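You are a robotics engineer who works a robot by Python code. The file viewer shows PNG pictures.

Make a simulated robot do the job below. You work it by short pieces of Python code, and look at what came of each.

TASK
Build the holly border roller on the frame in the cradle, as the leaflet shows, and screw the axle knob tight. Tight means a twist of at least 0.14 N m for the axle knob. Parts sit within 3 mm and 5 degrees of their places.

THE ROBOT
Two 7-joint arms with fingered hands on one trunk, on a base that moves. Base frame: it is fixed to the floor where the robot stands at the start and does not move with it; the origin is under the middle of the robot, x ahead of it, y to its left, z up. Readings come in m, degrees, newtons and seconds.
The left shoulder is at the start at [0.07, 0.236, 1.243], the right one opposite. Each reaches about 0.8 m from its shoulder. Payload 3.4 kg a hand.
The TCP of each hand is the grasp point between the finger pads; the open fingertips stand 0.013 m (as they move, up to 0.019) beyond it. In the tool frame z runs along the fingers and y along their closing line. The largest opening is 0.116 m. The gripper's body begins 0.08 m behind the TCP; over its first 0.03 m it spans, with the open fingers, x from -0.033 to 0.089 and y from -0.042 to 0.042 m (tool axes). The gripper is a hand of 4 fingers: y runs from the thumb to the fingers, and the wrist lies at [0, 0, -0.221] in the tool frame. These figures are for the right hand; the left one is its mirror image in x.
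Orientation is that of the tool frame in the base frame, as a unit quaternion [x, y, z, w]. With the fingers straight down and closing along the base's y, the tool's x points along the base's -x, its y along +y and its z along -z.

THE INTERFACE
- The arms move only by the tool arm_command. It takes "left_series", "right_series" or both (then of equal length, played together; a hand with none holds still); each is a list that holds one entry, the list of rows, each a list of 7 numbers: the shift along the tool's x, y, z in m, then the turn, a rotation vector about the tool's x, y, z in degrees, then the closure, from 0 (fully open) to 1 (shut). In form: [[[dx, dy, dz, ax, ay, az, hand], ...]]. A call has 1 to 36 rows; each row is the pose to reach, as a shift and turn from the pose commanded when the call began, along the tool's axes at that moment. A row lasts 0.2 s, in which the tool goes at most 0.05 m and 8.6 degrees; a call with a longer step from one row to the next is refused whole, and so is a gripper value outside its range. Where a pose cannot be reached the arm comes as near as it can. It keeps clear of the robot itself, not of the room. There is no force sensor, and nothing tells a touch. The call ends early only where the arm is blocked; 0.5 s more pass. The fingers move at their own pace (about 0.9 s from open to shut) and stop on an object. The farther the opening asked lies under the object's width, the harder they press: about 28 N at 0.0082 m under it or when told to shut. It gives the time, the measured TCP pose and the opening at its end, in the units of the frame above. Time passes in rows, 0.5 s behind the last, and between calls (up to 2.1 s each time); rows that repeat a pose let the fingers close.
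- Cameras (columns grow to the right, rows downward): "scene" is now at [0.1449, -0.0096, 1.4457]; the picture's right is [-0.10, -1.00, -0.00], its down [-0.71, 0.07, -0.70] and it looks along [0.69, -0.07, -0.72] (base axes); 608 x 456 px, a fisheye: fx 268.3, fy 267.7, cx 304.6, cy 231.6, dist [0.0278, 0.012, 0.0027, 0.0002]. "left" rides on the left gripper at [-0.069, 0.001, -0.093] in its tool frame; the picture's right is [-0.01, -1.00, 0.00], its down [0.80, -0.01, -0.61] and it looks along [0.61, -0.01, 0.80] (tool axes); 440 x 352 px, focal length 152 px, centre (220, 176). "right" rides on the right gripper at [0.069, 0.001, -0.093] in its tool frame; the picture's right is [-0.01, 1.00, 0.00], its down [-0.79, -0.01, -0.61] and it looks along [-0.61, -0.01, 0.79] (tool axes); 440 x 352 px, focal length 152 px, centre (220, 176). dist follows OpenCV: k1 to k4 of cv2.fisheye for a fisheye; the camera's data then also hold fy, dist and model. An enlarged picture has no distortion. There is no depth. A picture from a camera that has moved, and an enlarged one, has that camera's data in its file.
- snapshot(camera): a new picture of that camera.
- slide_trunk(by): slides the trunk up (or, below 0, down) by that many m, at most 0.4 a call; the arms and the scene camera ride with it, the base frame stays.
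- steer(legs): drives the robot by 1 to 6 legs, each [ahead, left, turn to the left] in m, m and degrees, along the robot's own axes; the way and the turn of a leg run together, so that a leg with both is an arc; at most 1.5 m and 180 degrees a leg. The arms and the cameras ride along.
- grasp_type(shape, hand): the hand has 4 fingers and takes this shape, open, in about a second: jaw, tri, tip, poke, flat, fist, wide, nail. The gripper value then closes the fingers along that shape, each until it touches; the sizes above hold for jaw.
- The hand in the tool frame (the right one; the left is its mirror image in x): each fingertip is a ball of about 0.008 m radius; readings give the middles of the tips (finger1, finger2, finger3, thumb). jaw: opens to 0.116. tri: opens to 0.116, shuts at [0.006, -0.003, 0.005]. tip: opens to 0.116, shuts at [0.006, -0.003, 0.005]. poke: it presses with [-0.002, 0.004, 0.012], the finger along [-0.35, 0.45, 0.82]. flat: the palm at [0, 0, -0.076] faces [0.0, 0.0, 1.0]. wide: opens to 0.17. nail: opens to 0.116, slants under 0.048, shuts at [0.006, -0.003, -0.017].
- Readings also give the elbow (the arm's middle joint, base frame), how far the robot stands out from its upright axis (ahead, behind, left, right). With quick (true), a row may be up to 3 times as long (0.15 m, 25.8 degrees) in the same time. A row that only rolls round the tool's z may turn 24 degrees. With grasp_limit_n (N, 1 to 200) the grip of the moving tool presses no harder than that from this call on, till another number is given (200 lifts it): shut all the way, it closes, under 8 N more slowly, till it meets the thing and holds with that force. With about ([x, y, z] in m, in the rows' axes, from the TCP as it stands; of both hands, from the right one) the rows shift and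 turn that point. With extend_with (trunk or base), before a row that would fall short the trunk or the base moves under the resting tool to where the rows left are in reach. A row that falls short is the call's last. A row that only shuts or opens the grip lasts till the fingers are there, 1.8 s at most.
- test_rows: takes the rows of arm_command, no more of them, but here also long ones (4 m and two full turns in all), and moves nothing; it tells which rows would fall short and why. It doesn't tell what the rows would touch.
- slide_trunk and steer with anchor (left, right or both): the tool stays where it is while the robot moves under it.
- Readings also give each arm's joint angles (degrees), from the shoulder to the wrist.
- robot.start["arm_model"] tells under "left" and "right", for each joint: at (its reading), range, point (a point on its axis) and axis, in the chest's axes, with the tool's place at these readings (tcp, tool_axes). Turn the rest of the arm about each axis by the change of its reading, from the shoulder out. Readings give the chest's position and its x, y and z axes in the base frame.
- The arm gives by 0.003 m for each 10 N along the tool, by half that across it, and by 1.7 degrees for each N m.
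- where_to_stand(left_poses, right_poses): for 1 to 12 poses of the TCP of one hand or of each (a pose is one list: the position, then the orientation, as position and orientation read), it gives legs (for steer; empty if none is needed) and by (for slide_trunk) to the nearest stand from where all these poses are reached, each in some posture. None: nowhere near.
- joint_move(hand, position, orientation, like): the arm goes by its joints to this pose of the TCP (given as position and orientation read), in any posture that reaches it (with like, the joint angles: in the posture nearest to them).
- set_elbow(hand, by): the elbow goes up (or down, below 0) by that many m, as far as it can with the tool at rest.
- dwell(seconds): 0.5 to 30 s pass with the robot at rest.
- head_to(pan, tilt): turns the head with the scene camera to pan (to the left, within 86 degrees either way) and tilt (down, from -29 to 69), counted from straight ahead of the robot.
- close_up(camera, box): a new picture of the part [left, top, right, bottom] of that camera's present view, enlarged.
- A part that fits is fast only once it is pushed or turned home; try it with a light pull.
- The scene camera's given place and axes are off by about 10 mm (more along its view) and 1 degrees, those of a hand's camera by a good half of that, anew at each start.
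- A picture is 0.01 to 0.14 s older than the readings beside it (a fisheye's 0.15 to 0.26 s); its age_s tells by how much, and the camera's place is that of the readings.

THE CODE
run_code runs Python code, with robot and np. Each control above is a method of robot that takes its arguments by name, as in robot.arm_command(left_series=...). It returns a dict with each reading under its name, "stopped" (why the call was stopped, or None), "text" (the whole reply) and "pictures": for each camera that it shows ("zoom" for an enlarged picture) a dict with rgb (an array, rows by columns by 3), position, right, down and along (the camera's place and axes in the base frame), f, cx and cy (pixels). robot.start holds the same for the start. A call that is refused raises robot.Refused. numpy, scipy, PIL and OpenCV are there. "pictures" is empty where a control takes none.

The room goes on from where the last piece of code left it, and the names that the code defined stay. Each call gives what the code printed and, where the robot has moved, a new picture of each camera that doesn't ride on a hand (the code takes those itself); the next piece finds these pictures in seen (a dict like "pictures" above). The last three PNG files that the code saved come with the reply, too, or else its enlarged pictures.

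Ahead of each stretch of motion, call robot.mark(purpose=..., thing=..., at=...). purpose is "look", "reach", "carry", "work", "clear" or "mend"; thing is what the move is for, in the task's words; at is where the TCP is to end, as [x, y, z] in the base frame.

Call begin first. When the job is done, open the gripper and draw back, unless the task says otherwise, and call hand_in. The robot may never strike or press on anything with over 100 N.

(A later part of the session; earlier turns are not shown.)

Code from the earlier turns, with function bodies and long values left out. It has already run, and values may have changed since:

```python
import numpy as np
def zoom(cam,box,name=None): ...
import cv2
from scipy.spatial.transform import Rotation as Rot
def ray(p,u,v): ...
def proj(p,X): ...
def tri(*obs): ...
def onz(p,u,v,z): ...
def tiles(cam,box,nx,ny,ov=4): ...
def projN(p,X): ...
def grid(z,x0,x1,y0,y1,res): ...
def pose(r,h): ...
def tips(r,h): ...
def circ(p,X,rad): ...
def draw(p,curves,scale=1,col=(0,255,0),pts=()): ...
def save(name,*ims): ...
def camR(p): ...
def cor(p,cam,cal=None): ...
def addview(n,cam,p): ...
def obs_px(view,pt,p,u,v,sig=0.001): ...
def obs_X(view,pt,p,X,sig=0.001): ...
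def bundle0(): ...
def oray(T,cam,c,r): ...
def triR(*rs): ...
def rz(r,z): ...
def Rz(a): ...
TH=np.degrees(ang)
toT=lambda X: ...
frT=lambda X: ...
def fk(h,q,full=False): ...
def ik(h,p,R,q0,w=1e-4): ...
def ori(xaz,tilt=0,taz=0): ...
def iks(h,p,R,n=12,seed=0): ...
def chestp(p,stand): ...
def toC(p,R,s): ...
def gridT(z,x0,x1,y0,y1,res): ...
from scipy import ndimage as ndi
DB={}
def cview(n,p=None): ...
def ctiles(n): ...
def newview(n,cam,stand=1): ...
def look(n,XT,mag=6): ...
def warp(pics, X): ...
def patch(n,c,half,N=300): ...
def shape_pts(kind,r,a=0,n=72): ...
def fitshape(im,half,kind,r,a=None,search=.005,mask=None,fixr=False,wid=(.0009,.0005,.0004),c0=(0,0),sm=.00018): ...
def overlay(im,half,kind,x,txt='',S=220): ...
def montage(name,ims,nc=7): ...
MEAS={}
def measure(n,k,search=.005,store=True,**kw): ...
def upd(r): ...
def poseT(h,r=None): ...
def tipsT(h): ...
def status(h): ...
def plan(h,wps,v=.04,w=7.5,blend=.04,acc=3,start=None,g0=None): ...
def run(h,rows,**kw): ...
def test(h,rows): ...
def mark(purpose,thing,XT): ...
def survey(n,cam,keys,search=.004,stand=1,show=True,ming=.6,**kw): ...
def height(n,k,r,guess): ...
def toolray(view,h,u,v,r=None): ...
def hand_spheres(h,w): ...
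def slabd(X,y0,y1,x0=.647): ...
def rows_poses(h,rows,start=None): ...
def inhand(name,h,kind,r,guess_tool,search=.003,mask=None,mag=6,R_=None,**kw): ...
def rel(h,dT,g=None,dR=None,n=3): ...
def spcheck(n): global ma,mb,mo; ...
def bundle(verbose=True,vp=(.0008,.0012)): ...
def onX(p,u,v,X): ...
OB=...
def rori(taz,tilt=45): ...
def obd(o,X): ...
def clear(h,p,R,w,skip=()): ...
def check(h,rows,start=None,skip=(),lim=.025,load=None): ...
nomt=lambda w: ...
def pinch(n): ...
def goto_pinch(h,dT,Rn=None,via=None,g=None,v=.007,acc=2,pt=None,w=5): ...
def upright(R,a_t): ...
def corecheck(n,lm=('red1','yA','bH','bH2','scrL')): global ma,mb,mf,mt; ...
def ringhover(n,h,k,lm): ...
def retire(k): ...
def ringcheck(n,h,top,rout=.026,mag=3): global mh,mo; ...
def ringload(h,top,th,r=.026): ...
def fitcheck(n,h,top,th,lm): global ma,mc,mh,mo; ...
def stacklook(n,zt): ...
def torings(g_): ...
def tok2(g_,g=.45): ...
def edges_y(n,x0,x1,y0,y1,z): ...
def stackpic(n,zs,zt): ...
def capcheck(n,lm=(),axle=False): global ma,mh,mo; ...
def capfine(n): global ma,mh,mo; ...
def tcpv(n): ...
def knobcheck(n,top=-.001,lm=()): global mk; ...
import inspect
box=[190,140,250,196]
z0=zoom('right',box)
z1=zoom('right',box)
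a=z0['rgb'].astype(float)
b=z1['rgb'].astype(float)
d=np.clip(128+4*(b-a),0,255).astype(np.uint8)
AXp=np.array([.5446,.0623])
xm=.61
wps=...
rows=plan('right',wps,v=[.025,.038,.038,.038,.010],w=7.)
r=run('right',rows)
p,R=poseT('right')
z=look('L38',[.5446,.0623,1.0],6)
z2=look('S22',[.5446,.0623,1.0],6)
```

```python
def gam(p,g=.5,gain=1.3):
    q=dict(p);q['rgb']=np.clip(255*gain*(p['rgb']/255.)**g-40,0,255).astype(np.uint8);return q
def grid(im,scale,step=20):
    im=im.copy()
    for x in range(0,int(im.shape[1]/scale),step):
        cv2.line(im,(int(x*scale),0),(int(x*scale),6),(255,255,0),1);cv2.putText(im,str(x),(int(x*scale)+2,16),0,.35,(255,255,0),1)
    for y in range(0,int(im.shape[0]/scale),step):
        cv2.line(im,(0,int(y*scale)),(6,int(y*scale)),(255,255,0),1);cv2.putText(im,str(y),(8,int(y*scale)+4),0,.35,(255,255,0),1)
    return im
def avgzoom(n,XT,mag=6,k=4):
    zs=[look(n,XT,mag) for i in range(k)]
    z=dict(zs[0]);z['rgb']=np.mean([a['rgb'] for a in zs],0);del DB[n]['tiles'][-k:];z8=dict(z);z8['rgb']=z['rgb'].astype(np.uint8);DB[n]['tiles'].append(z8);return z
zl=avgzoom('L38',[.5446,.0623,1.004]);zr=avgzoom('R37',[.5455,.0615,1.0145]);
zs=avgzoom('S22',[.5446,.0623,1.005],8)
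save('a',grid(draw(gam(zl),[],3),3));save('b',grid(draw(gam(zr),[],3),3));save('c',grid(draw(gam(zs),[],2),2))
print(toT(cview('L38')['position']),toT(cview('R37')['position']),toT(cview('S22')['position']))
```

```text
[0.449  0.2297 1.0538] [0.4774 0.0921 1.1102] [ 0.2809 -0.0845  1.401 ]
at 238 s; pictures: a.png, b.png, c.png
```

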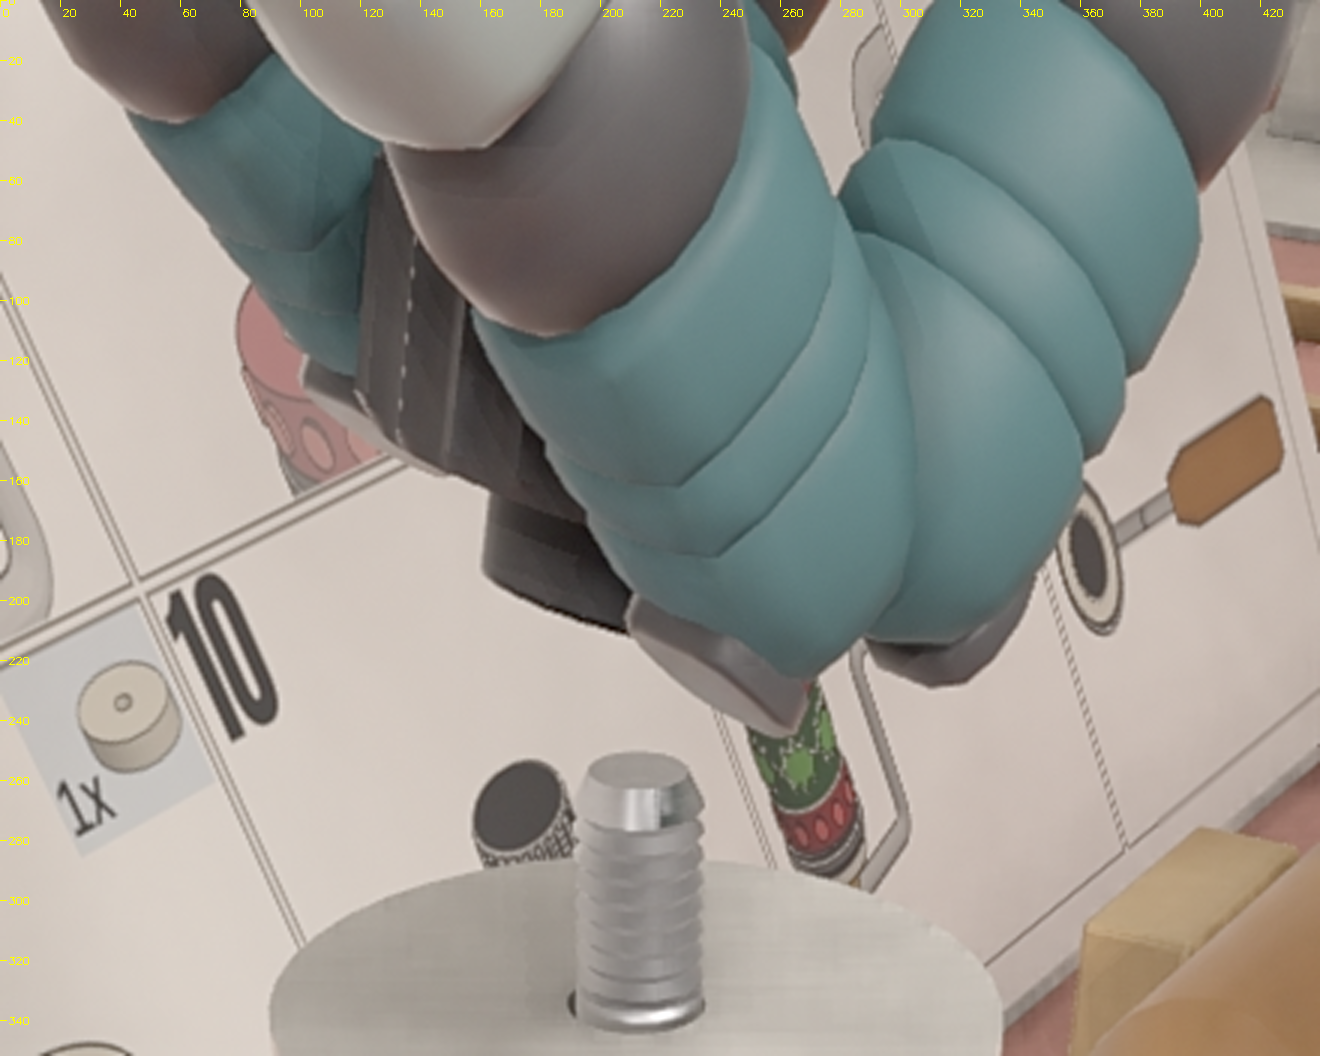

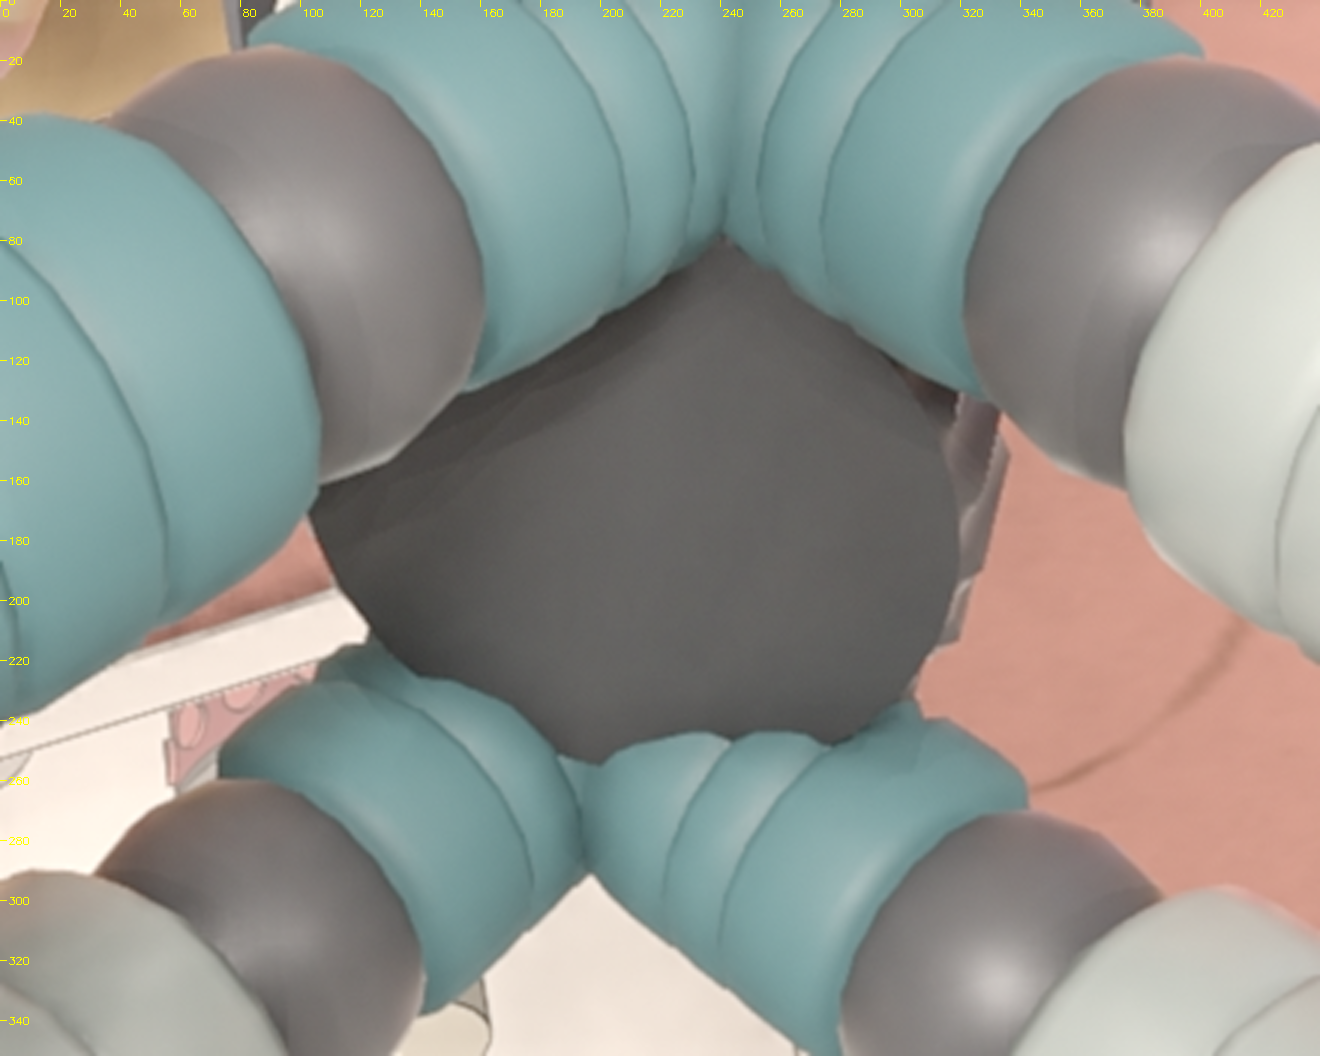

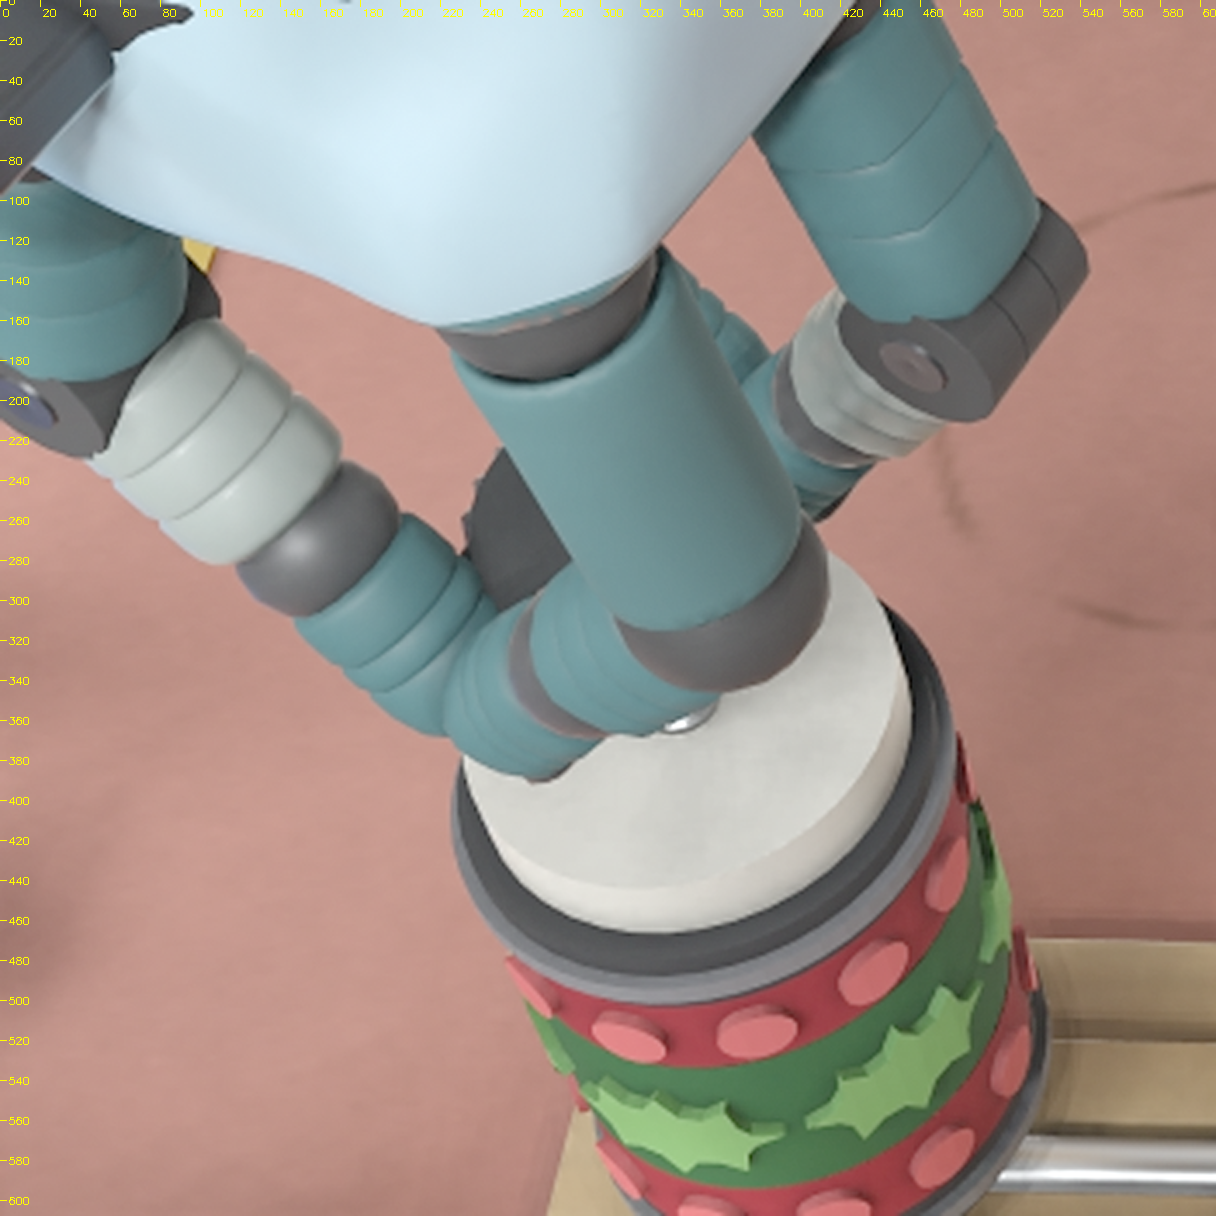

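```python
from scipy.optimize import least_squares
def circ3(c,a,r,N=360):
    a=np.array(a,float)/np.linalg.norm(a);u=np.cross(a,[0,1,0]);u/=np.linalg.norm(u);v=np.cross(a,u);t=np.linspace(0,2*np.pi,N)
    return np.array(c)+r*(np.outer(np.cos(t),u)+np.outer(np.sin(t),v))
def pT(p,X): return proj(p,np.array([frT(x) for x in np.atleast_2d(X)])) if len(np.atleast_2d(X))<3 else proj(p,np.atleast_2d(X)@Rz(TH).T)
print(TH,frT([1,0,0]),Rz(TH)@[1,0,0],frT([0,0,0]))
zr35=DB['R37']['tiles'][1]
def stackcurves(p,ax=AXp):
    return [pT(p,circ3([*ax,z],[0,0,1],r)) for z,r in [(.982,.023),(.973,.028),(.9935,.003),(.982,.004)]]
pl=cview('L38',zl);pr=cview('R37',zr35);ps=cview('S22',zs)
save('a',draw(gam(pl),stackcurves(pl),3));save('b',draw(gam(pr),stackcurves(pr),3));save('c',draw(gam(ps),stackcurves(ps),2))
```

```text
19.19233292058228 [0.9444 0.3287 0.    ] [0.9444 0.3287 0.    ] [0. 0. 0.]
at 238 s; pictures: a.png, b.png, c.png
```

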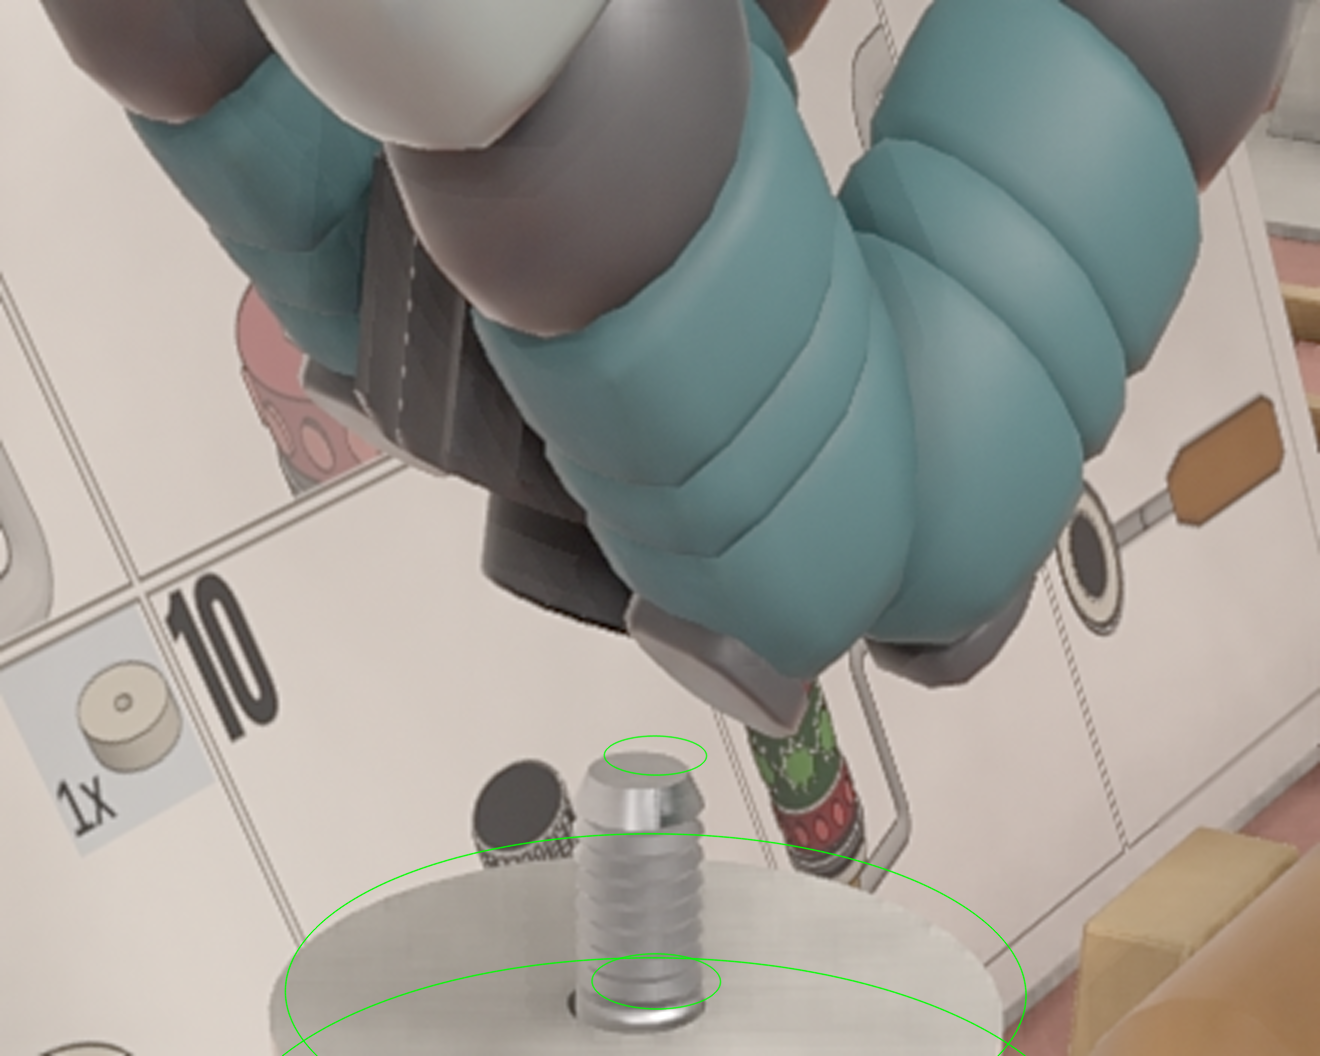

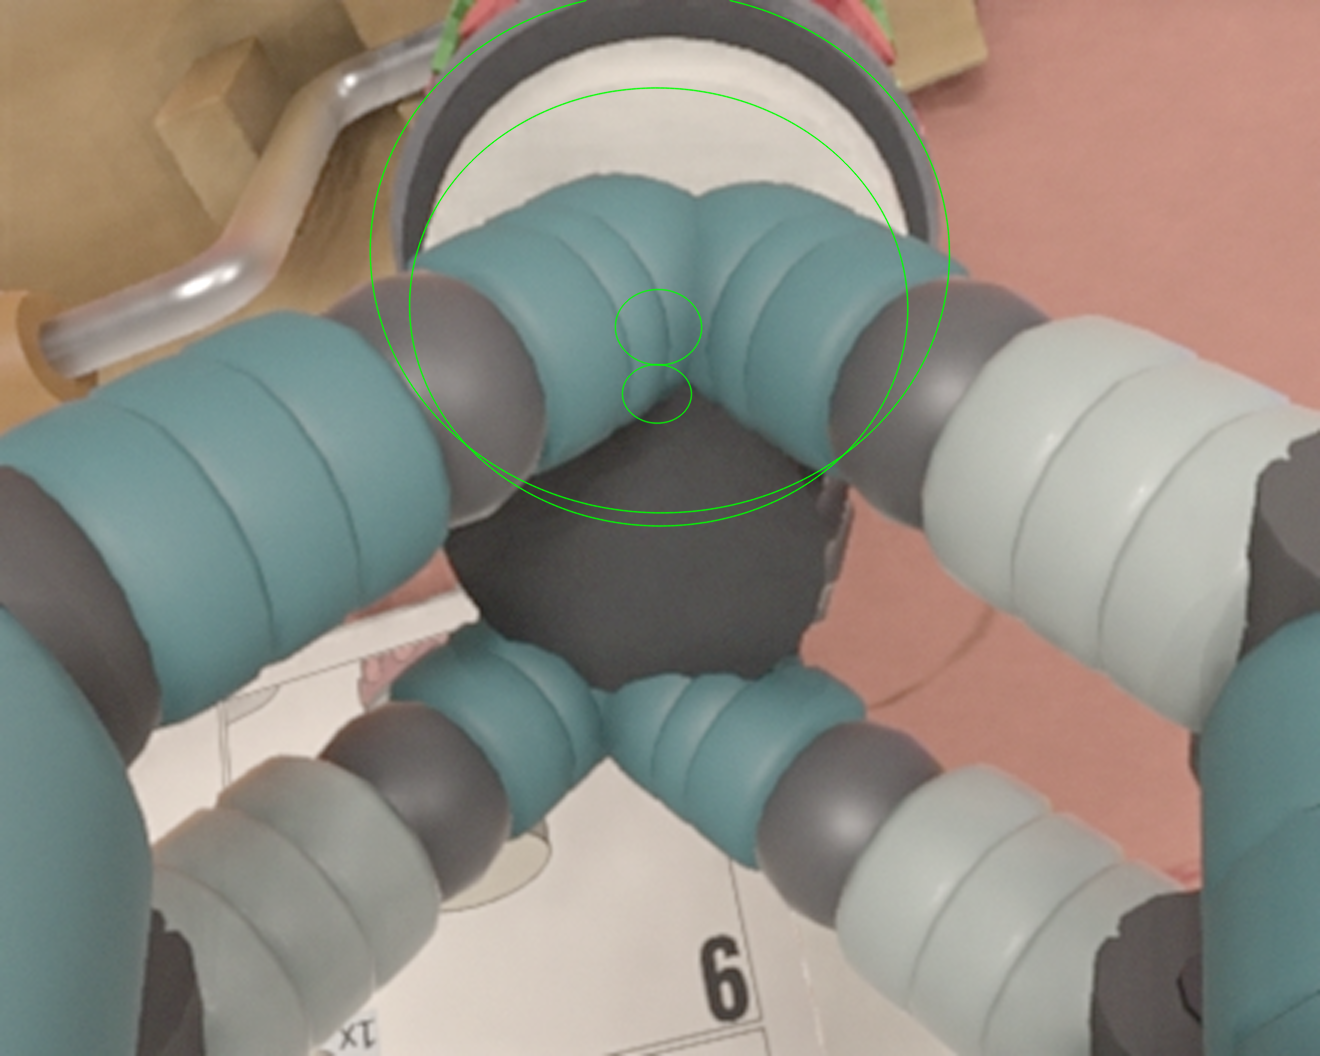

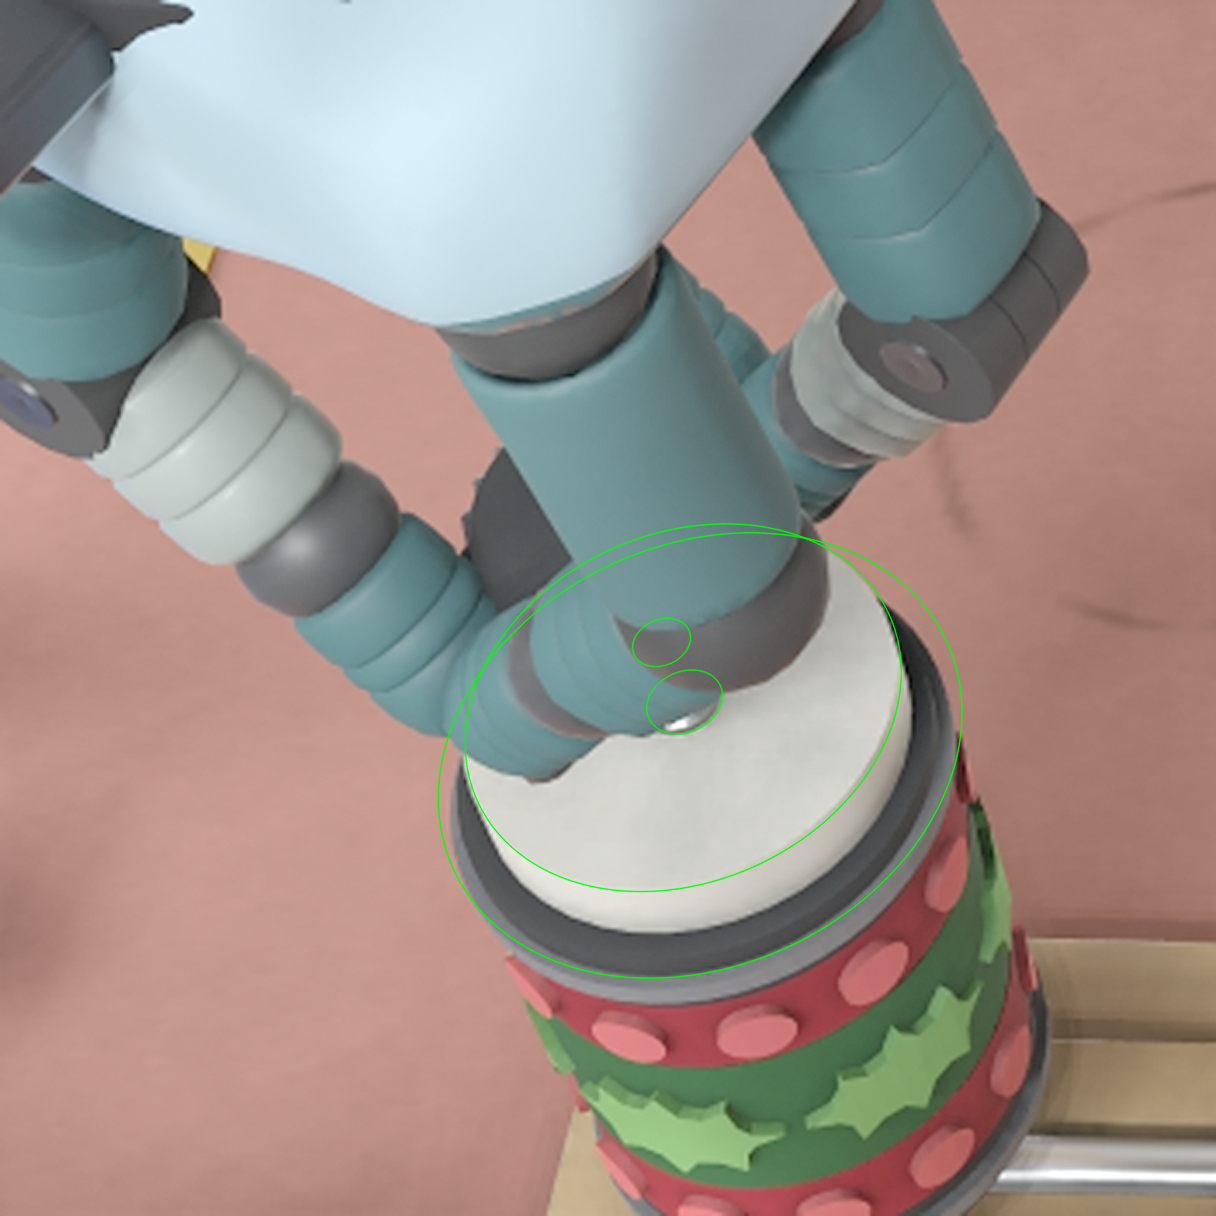

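```python
ims=[]
for n,cam in [('R37','right'),('L38','left'),('S22','scene')]:
    try:
        ims+=survey(n,cam,['yA','yB','bH','bH2','rH','rHl','scrL','scrR','yel','blue'],search=.004)
    except Exception as e: print(n,e)
bundle(0)
for n in ['R37','L38','S22']: print(n,(DB[n]['dp'][:3]*1e3).round(2),np.degrees(DB[n]['dp'][3:]).round(2),[k for (m,k) in MEAS if m==n])
pl=cview('L38',zl);pr=cview('R37',zr35);ps=cview('S22',zs)
def stackcurves(p,ax=AXp):
    return [pT(p,circ3([*ax,z],[0,0,1],r)) for z,r in [(.982,.023),(.973,.023),(.9935,.003),(.982,.004)]]
save('a',draw(gam(pl),stackcurves(pl),2),draw(gam(pr),stackcurves(pr),2));save('b',montage(ims) if ims else np.zeros((9,9,3),np.uint8));save('c',draw(DB['R37']['full'],[],2))
```

```text
dropped L38 rH
dropped L38 rHl
dropped L38 scrR
dropped L38 yel
dropped S22 yA
dropped S22 bH2
dropped S22 yel
R37 [0.12 0.47 0.75] [-0.    0.08  0.04] ['yA', 'yB', 'bH', 'rH', 'rHl', 'scrL', 'scrR', 'yel']
L38 [ 0.52  0.26 -0.46] [-0.    0.   -0.04] ['yA', 'bH', 'scrL']
S22 [-0.1   0.03 -0.14] [-0.01  0.01 -0.  ] ['yB', 'bH', 'rH', 'rHl', 'scrL', 'scrR', 'blue']
Traceback (most recent call last):
  File "code127", line 11, in <module>
    save('a',draw(gam(pl),stackcurves(pl),2),draw(gam(pr),stackcurves(pr),2));save('b',montage(ims) if ims else np.zeros((9,9,3),np.uint8));save('c',draw(DB['R37']['full'],[],2))
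                                                                                       ~~~~~~~^^^^^
TypeError: montage() missing 1 required positional argument: 'ims'
at 238 s; pictures: a.png
```

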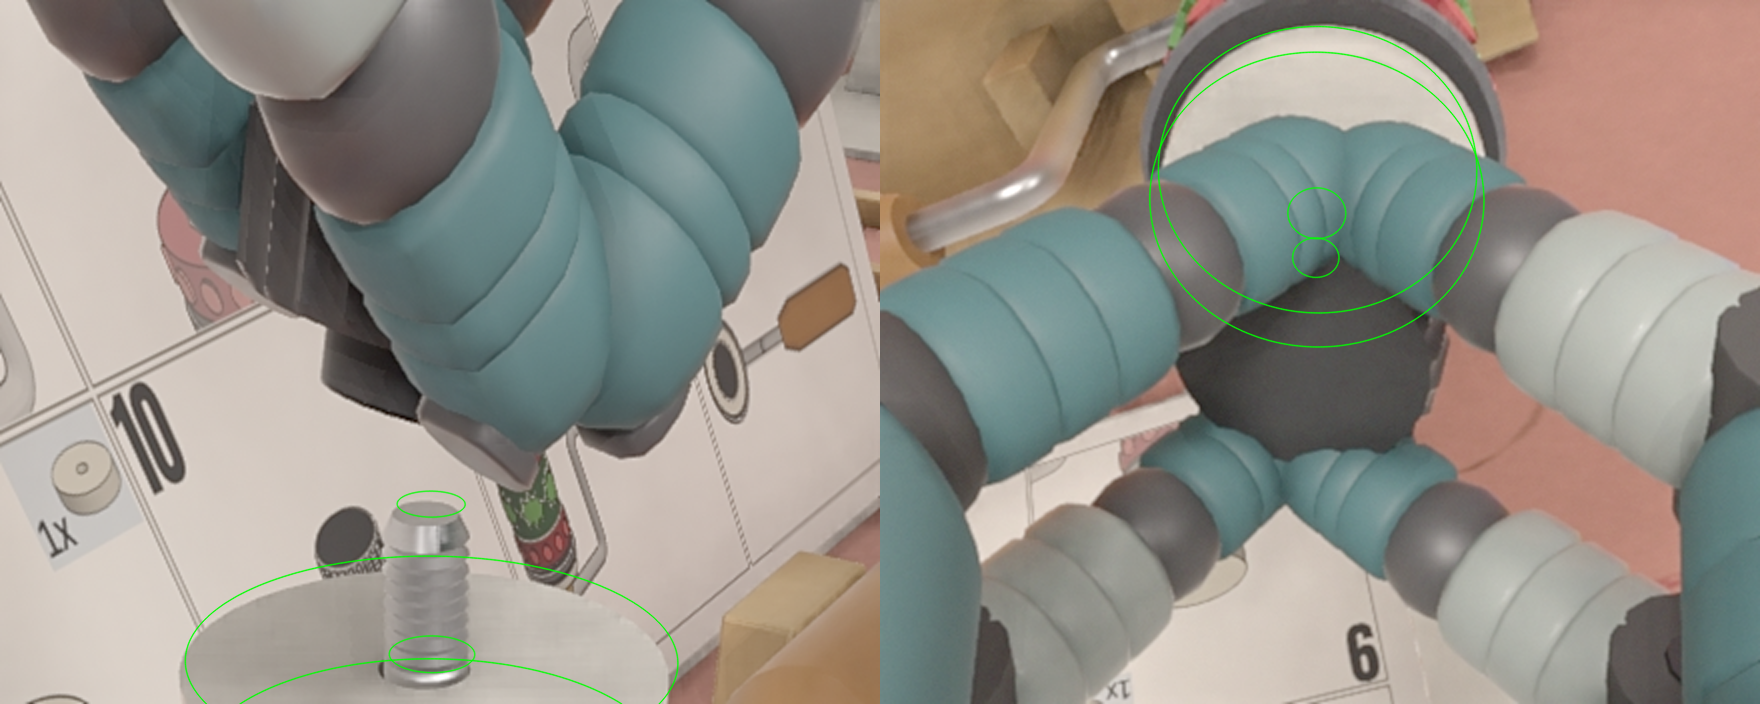

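```python
def snap(z,pts,sc,rad=1.6):
    "snap clicked points (in pixels of the picture enlarged by sc) to the nearest edge along the polyline's normal"
    P=np.array(pts,float)/sc;im=ndi.gaussian_filter(np.asarray(z['rgb'],float)**.5,(.7,.7,0));T_=np.gradient(P,axis=0);T_/=np.linalg.norm(T_,axis=1)[:,None];N=np.c_[-T_[:,1],T_[:,0]];s=np.arange(-rad,rad+.01,.1);out=[]
    for q,n_,t_ in zip(P,N,T_):
        def samp(o): 
            U=q+np.outer(s+o,n_);return np.mean([np.stack([ndi.map_coordinates(im[...,c],[U[:,1]+k*t_[1]-.5,U[:,0]+k*t_[0]-.5],order=1,mode='nearest') for c in range(3)],1) for k in (-1,0,1)],0)
        g=np.linalg.norm(samp(.6)-samp(-.6),axis=1);out.append(q+n_*s[np.argmax(g)])
    return np.array(out)
def pdist(cur,P):
    A=cur[:-1];B=cur[1:];d=B-A;L=(d*d).sum(1)+1e-12;out=[]
    for q in P:
        t=np.clip(((q-A)*d).sum(1)/L,0,1);e=q-(A+d*t[:,None]);i=np.argmin((e*e).sum(1));out.append((d[i,0]*e[i,1]-d[i,1]*e[i,0])/np.sqrt(L[i]))
    return np.array(out)
def sil(p,c0,c1,r,side):
    o=toT(p['position']);a=(c1-c0)/np.linalg.norm(c1-c0);v=o-c0;v-=a*(v@a);D=np.linalg.norm(v);v/=D;w=np.cross(a,v);ca=r/D;n_=v*ca+side*w*np.sqrt(1-ca*ca)
    return np.array([c0+r*n_+(c1-c0)*t for t in (-1,0,1,2)])
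NM=['kx','ky','kz','ax','ay','cx','cy','cz','cr','hh','rh','H','rr','rk','tz']
X0=np.array([.5446,.0623,1.0145,0,0,0,0,.982,.023,.012,.008,.016,.0157,.015,.9935]);SG=np.array([.02,.02,.03,.5,.5,.0004,.0004,.0005,.0003,.002,.002,.001,.0005,.0001,.0003])
def curve3(kind,d,p):
    C=np.array([d['kx'],d['ky'],d['kz']]);a=np.array([d['ax'],d['ay'],1]);a/=np.linalg.norm(a);cc=np.array([AXp[0]+d['cx'],AXp[1]+d['cy'],d['cz']]);Z=[0,0,1]
    if kind=='ktop': return circ3(C,a,d['rk'],120)
    if kind=='kbot': return circ3(C-a*d['hh'],a,d['rr']-.0003,120)
    if kind=='hbot': return circ3(C-a*d['H'],a,d['rh'],120)
    if kind[:4]=='ksil': return sil(p,C-a*d['hh'],C,d['rr']-.0002,1 if kind[4]=='R' else -1)
    if kind[:4]=='hsil': return sil(p,C-a*d['H'],C-a*d['hh'],d['rh'],1 if kind[4]=='R' else -1)
    if kind=='ctop': return circ3(cc,Z,d['cr'],120)
    if kind=='cbot': return circ3(cc-[0,0,.009],Z,d['cr'],120)
    if kind=='tip': return circ3([*AXp,d['tz']],Z,.003,60)
    if kind[:4]=='asil': return sil(p,np.array([*AXp,.982]),np.array([*AXp,.992]),.0039,1 if kind[4]=='R' else -1)
def kfit(obs,lines=(),x0=None,sg=None,show=True):
    x0=X0 if x0 is None else x0;sg=SG if sg is None else sg
    vs=sorted({o[0] for o in list(obs)+list(lines)});n0=len(NM)
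    def cam(x,n,z):
        p=dict(cview(n,z));i=n0+6*vs.index(n);p['position']=np.array(p['position'])+x[i:i+3];R=Rot.from_rotvec(x[i+3:i+6]).as_matrix()@camR(p);p['right'],p['down'],p['along']=R.T;return p
    def res(x):
        d=dict(zip(NM,x));r=[(x[:n0]-x0)/sg,x[n0:]/np.tile([.001]*3+[.0015]*3,len(vs))]
        for n,z,kind,P,s in obs:
            p=cam(x,n,z);r.append(pdist(pT(p,curve3(kind,d,p)),P)/s)
        for n,z,P,s in lines:
            p=cam(x,n,z);d0=toT(ray(p,*P[0])[1]);d1=toT(ray(p,*P[-1])[1]);m=np.cross(d0,d1);m/=np.linalg.norm(m);a=np.array([d['ax'],d['ay'],1]);r.append([m@a/np.linalg.norm(a)/np.radians(s)])
        return np.concatenate(r)
    s=least_squares(res,np.r_[x0,np.zeros(6*len(vs))],x_scale=np.r_[np.minimum(sg,[.001]*3+[.02]*2+[1]*10),np.tile([.001]*6,len(vs))],loss='soft_l1',diff_step=None)
    x=s.x;sd=np.sqrt(np.diag(np.linalg.inv(s.jac.T@s.jac)));d=dict(zip(NM,x))
    print('cost %.1f n %d'%(s.cost,len(s.fun)),{k:'%.2f±%.2f'%((v*1e3,e*1e3) if k not in('ax','ay') else (np.degrees(v),np.degrees(e))) for k,v,e in zip(NM,x,sd)})
    for i,n in enumerate(vs): print(n,(toT(x[n0+6*i:][:3])*1e3).round(2))
    C=np.array([d['kx'],d['ky'],d['kz']]);a=np.array([d['ax'],d['ay'],1]);a/=np.linalg.norm(a);d['C']=C;d['a']=a;d['B']=C-a*d['H'];d['off']={n:toT(x[n0+6*i:][:3]) for i,n in enumerate(vs)}
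    print('bottom centre rel. axle tip (mm)',((d['B']-[*AXp,d['tz']])*1e3).round(2),'lean %.1f deg'%np.degrees(np.arccos(a[2])))
    if show:
        ims=[];done=[]
        for n,z,*_ in obs:
            if any(z is q for q in done): continue
            done.append(z);p=cam(x,n,z);sc=2 if DB[n]['cam']!='scene' else 1.2
            ims.append(draw(gam(p),[pT(p,curve3(k,d,p)) for k in ('ktop','kbot','hbot','ctop','cbot','tip')],sc,pts=np.vstack([o[3] for o in obs if o[1] is z])))
        for i in range(0,len(ims),2): save('abc'[i//2],*ims[i:i+2])
    return d
obs=[('L38',zl,'tip',snap(zl,[(590,763),(605,755),(638,751),(670,755),(688,763)],3),.4),
('L38',zl,'asilL',np.array([(576,860),(577,900),(577,950)])/3,.5),('L38',zl,'asilR',np.array([(704,855),(703,900),(703,950)])/3,.5),
('L38',zl,'ctop',snap(zl,[(270,1010),(280,975),(315,937),(350,915),(400,893),(480,868)],3),.6),
('L38',zl,'ctop',snap(zl,[(780,868),(880,898),(940,930),(975,958),(995,985),(1002,1015)],3),.6),
('L38',zl,'ksilL',snap(zl,[(372,190),(367,240),(363,300),(358,370)],3),1.),
('L38',zl,'kbot',snap(zl,[(375,420),(400,445),(450,475),(490,492),(540,508),(575,520)],3),1.),
('L38',zl,'hsilL',snap(zl,[(489,505),(486,530),(484,555)],3),.5),
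('L38',zl,'hbot',snap(zl,[(487,576),(497,585),(520,598),(560,614),(600,627),(620,632)],3),.5),
('R37',zr,'ktop',snap(zr,[(314,527),(325,558),(338,585),(355,610),(368,627),(390,655),(408,670)],3),.6),
('R37',zr,'ktop',snap(zr,[(895,365),(920,402),(942,445),(955,490),(960,540),(955,585),(940,630),(922,670),(900,700),(870,727)],3),.8),
('R37',zr35,'cbot',snap(zr35,[(440,200),(460,155),(490,115),(540,72),(600,46),(672,37),(740,47),(790,68),(840,108),(875,152),(898,200)],3,2.5),.5),
('S22',zs,'ktop',snap(zs,[(500,455),(480,487),(469,520),(472,560),(485,590)],2),1.5),
('S22',zs,'cbot',snap(zs,[(500,860),(540,900),(600,926),(660,933),(730,921),(800,887),(860,830),(895,775)],2,2.5),.6),
('S22',zs,'ctop',snap(zs,[(560,873),(620,887),(700,880),(780,845),(850,785),(890,720)],2,2.5),1.)]
lines=[('L38',zl,np.array([(415,235),(398,430)])/3,.4),('L38',zl,np.array([(462,310),(445,462)])/3,.8),('R37',zr,np.array([(1010,455),(985,565)])/3,1.5)]
kd=kfit(obs,lines)
```

```text
cost 83.1 n 125 {'kx': '542.80±0.48', 'ky': '60.00±0.45', 'kz': '1016.52±0.60', 'ax': '-11.47±0.75', 'ay': '-15.20±0.80', 'cx': '0.13±0.22', 'cy': '0.31±0.38', 'cz': '981.73±0.30', 'cr': '22.93±0.09', 'hh': '14.58±0.58', 'rh': '7.17±0.23', 'H': '17.70±0.53', 'rr': '15.94±0.25', 'rk': '15.48±0.21', 'tz': '993.55±0.26'}
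L38 [-0.49 -0.05  0.73]
R37 [-0.07 -0.77  0.14]
S22 [ 0.13 -0.01 -0.4 ]
bottom centre rel. axle tip (mm) [1.57 2.16 6.17] lean 18.4 deg
at 238 s; pictures: a.png, b.png
```

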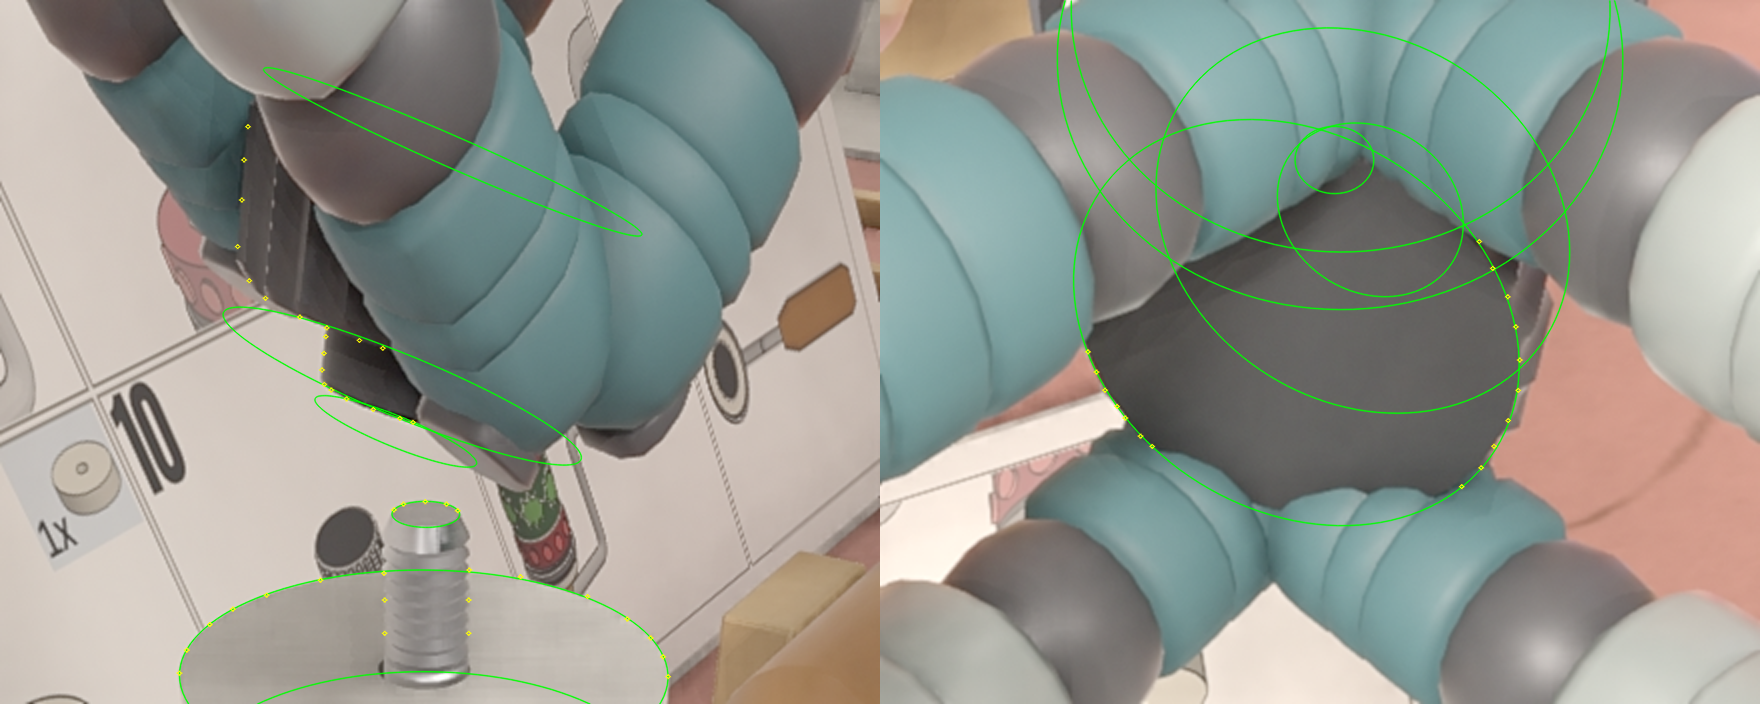

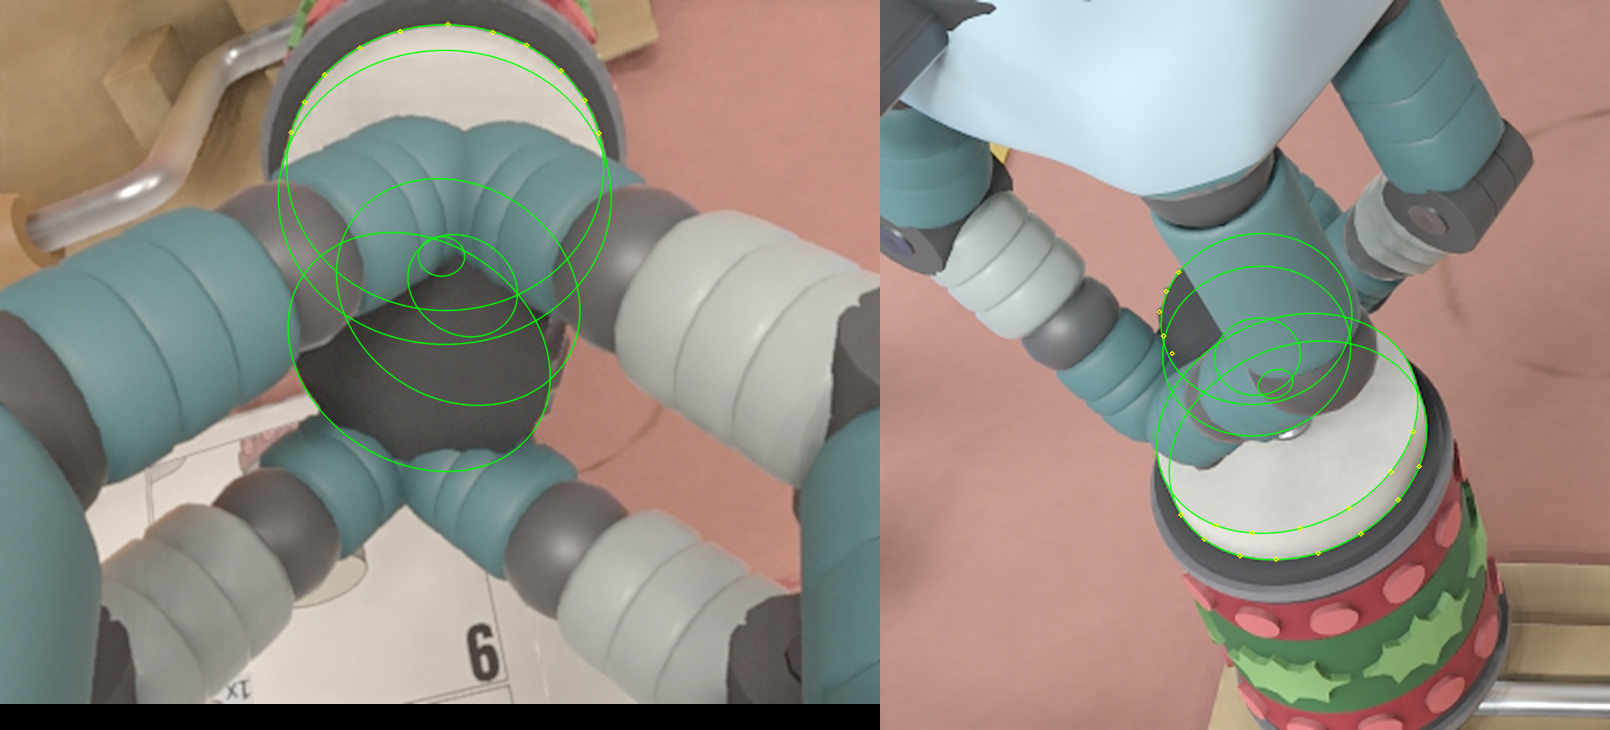

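```python
src=inspect.getsource(kfit).replace("def kfit(obs,lines=(),x0=None,sg=None,show=True)","def kfit(obs,lines=(),x0=None,sg=None,show=True,loss='linear')").replace("loss='soft_l1'","loss=loss").replace("    if show:\n","    i=n0+6*len(vs);o_=[]\n    for o in obs: o_.append('%s %s %.1f'%(o[0],o[2],np.sqrt(np.mean(s.fun[i:i+len(o[3])]**2))));i+=len(o[3])\n    print(o_,s.fun[i:].round(1))\n    if show:\n")
exec(src)
kd=kfit(obs,lines)
```

```text
cost 290.6 n 125 {'kx': '541.95±0.30', 'ky': '60.20±0.31', 'kz': '1017.06±0.39', 'ax': '-7.59±0.40', 'ay': '-18.03±0.38', 'cx': '0.03±0.18', 'cy': '0.54±0.30', 'cz': '982.07±0.25', 'cr': '22.73±0.08', 'hh': '13.46±0.34', 'rh': '8.13±0.19', 'H': '17.40±0.32', 'rr': '16.49±0.19', 'rk': '15.54±0.08', 'tz': '993.63±0.22'}
L38 [-0.08 -0.59  0.01]
R37 [ 0.9  -1.37 -1.2 ]
S22 [ 0.2   0.57 -0.56]
bottom centre rel. axle tip (mm) [-0.47  3.09  6.96] lean 18.9 deg
['L38 tip 0.3', 'L38 asilL 0.7', 'L38 asilR 0.4', 'L38 ctop 0.5', 'L38 ctop 0.9', 'L38 ksilL 1.1', 'L38 kbot 4.7', 'L38 hsilL 0.9', 'L38 hbot 4.8', 'R37 ktop 2.3', 'R37 ktop 2.0', 'R37 cbot 0.5', 'S22 ktop 1.7', 'S22 cbot 0.7', 'S22 ctop 0.3'] [-10.2  -3.7   4.1]
at 238 s; pictures: a.png, b.png
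```

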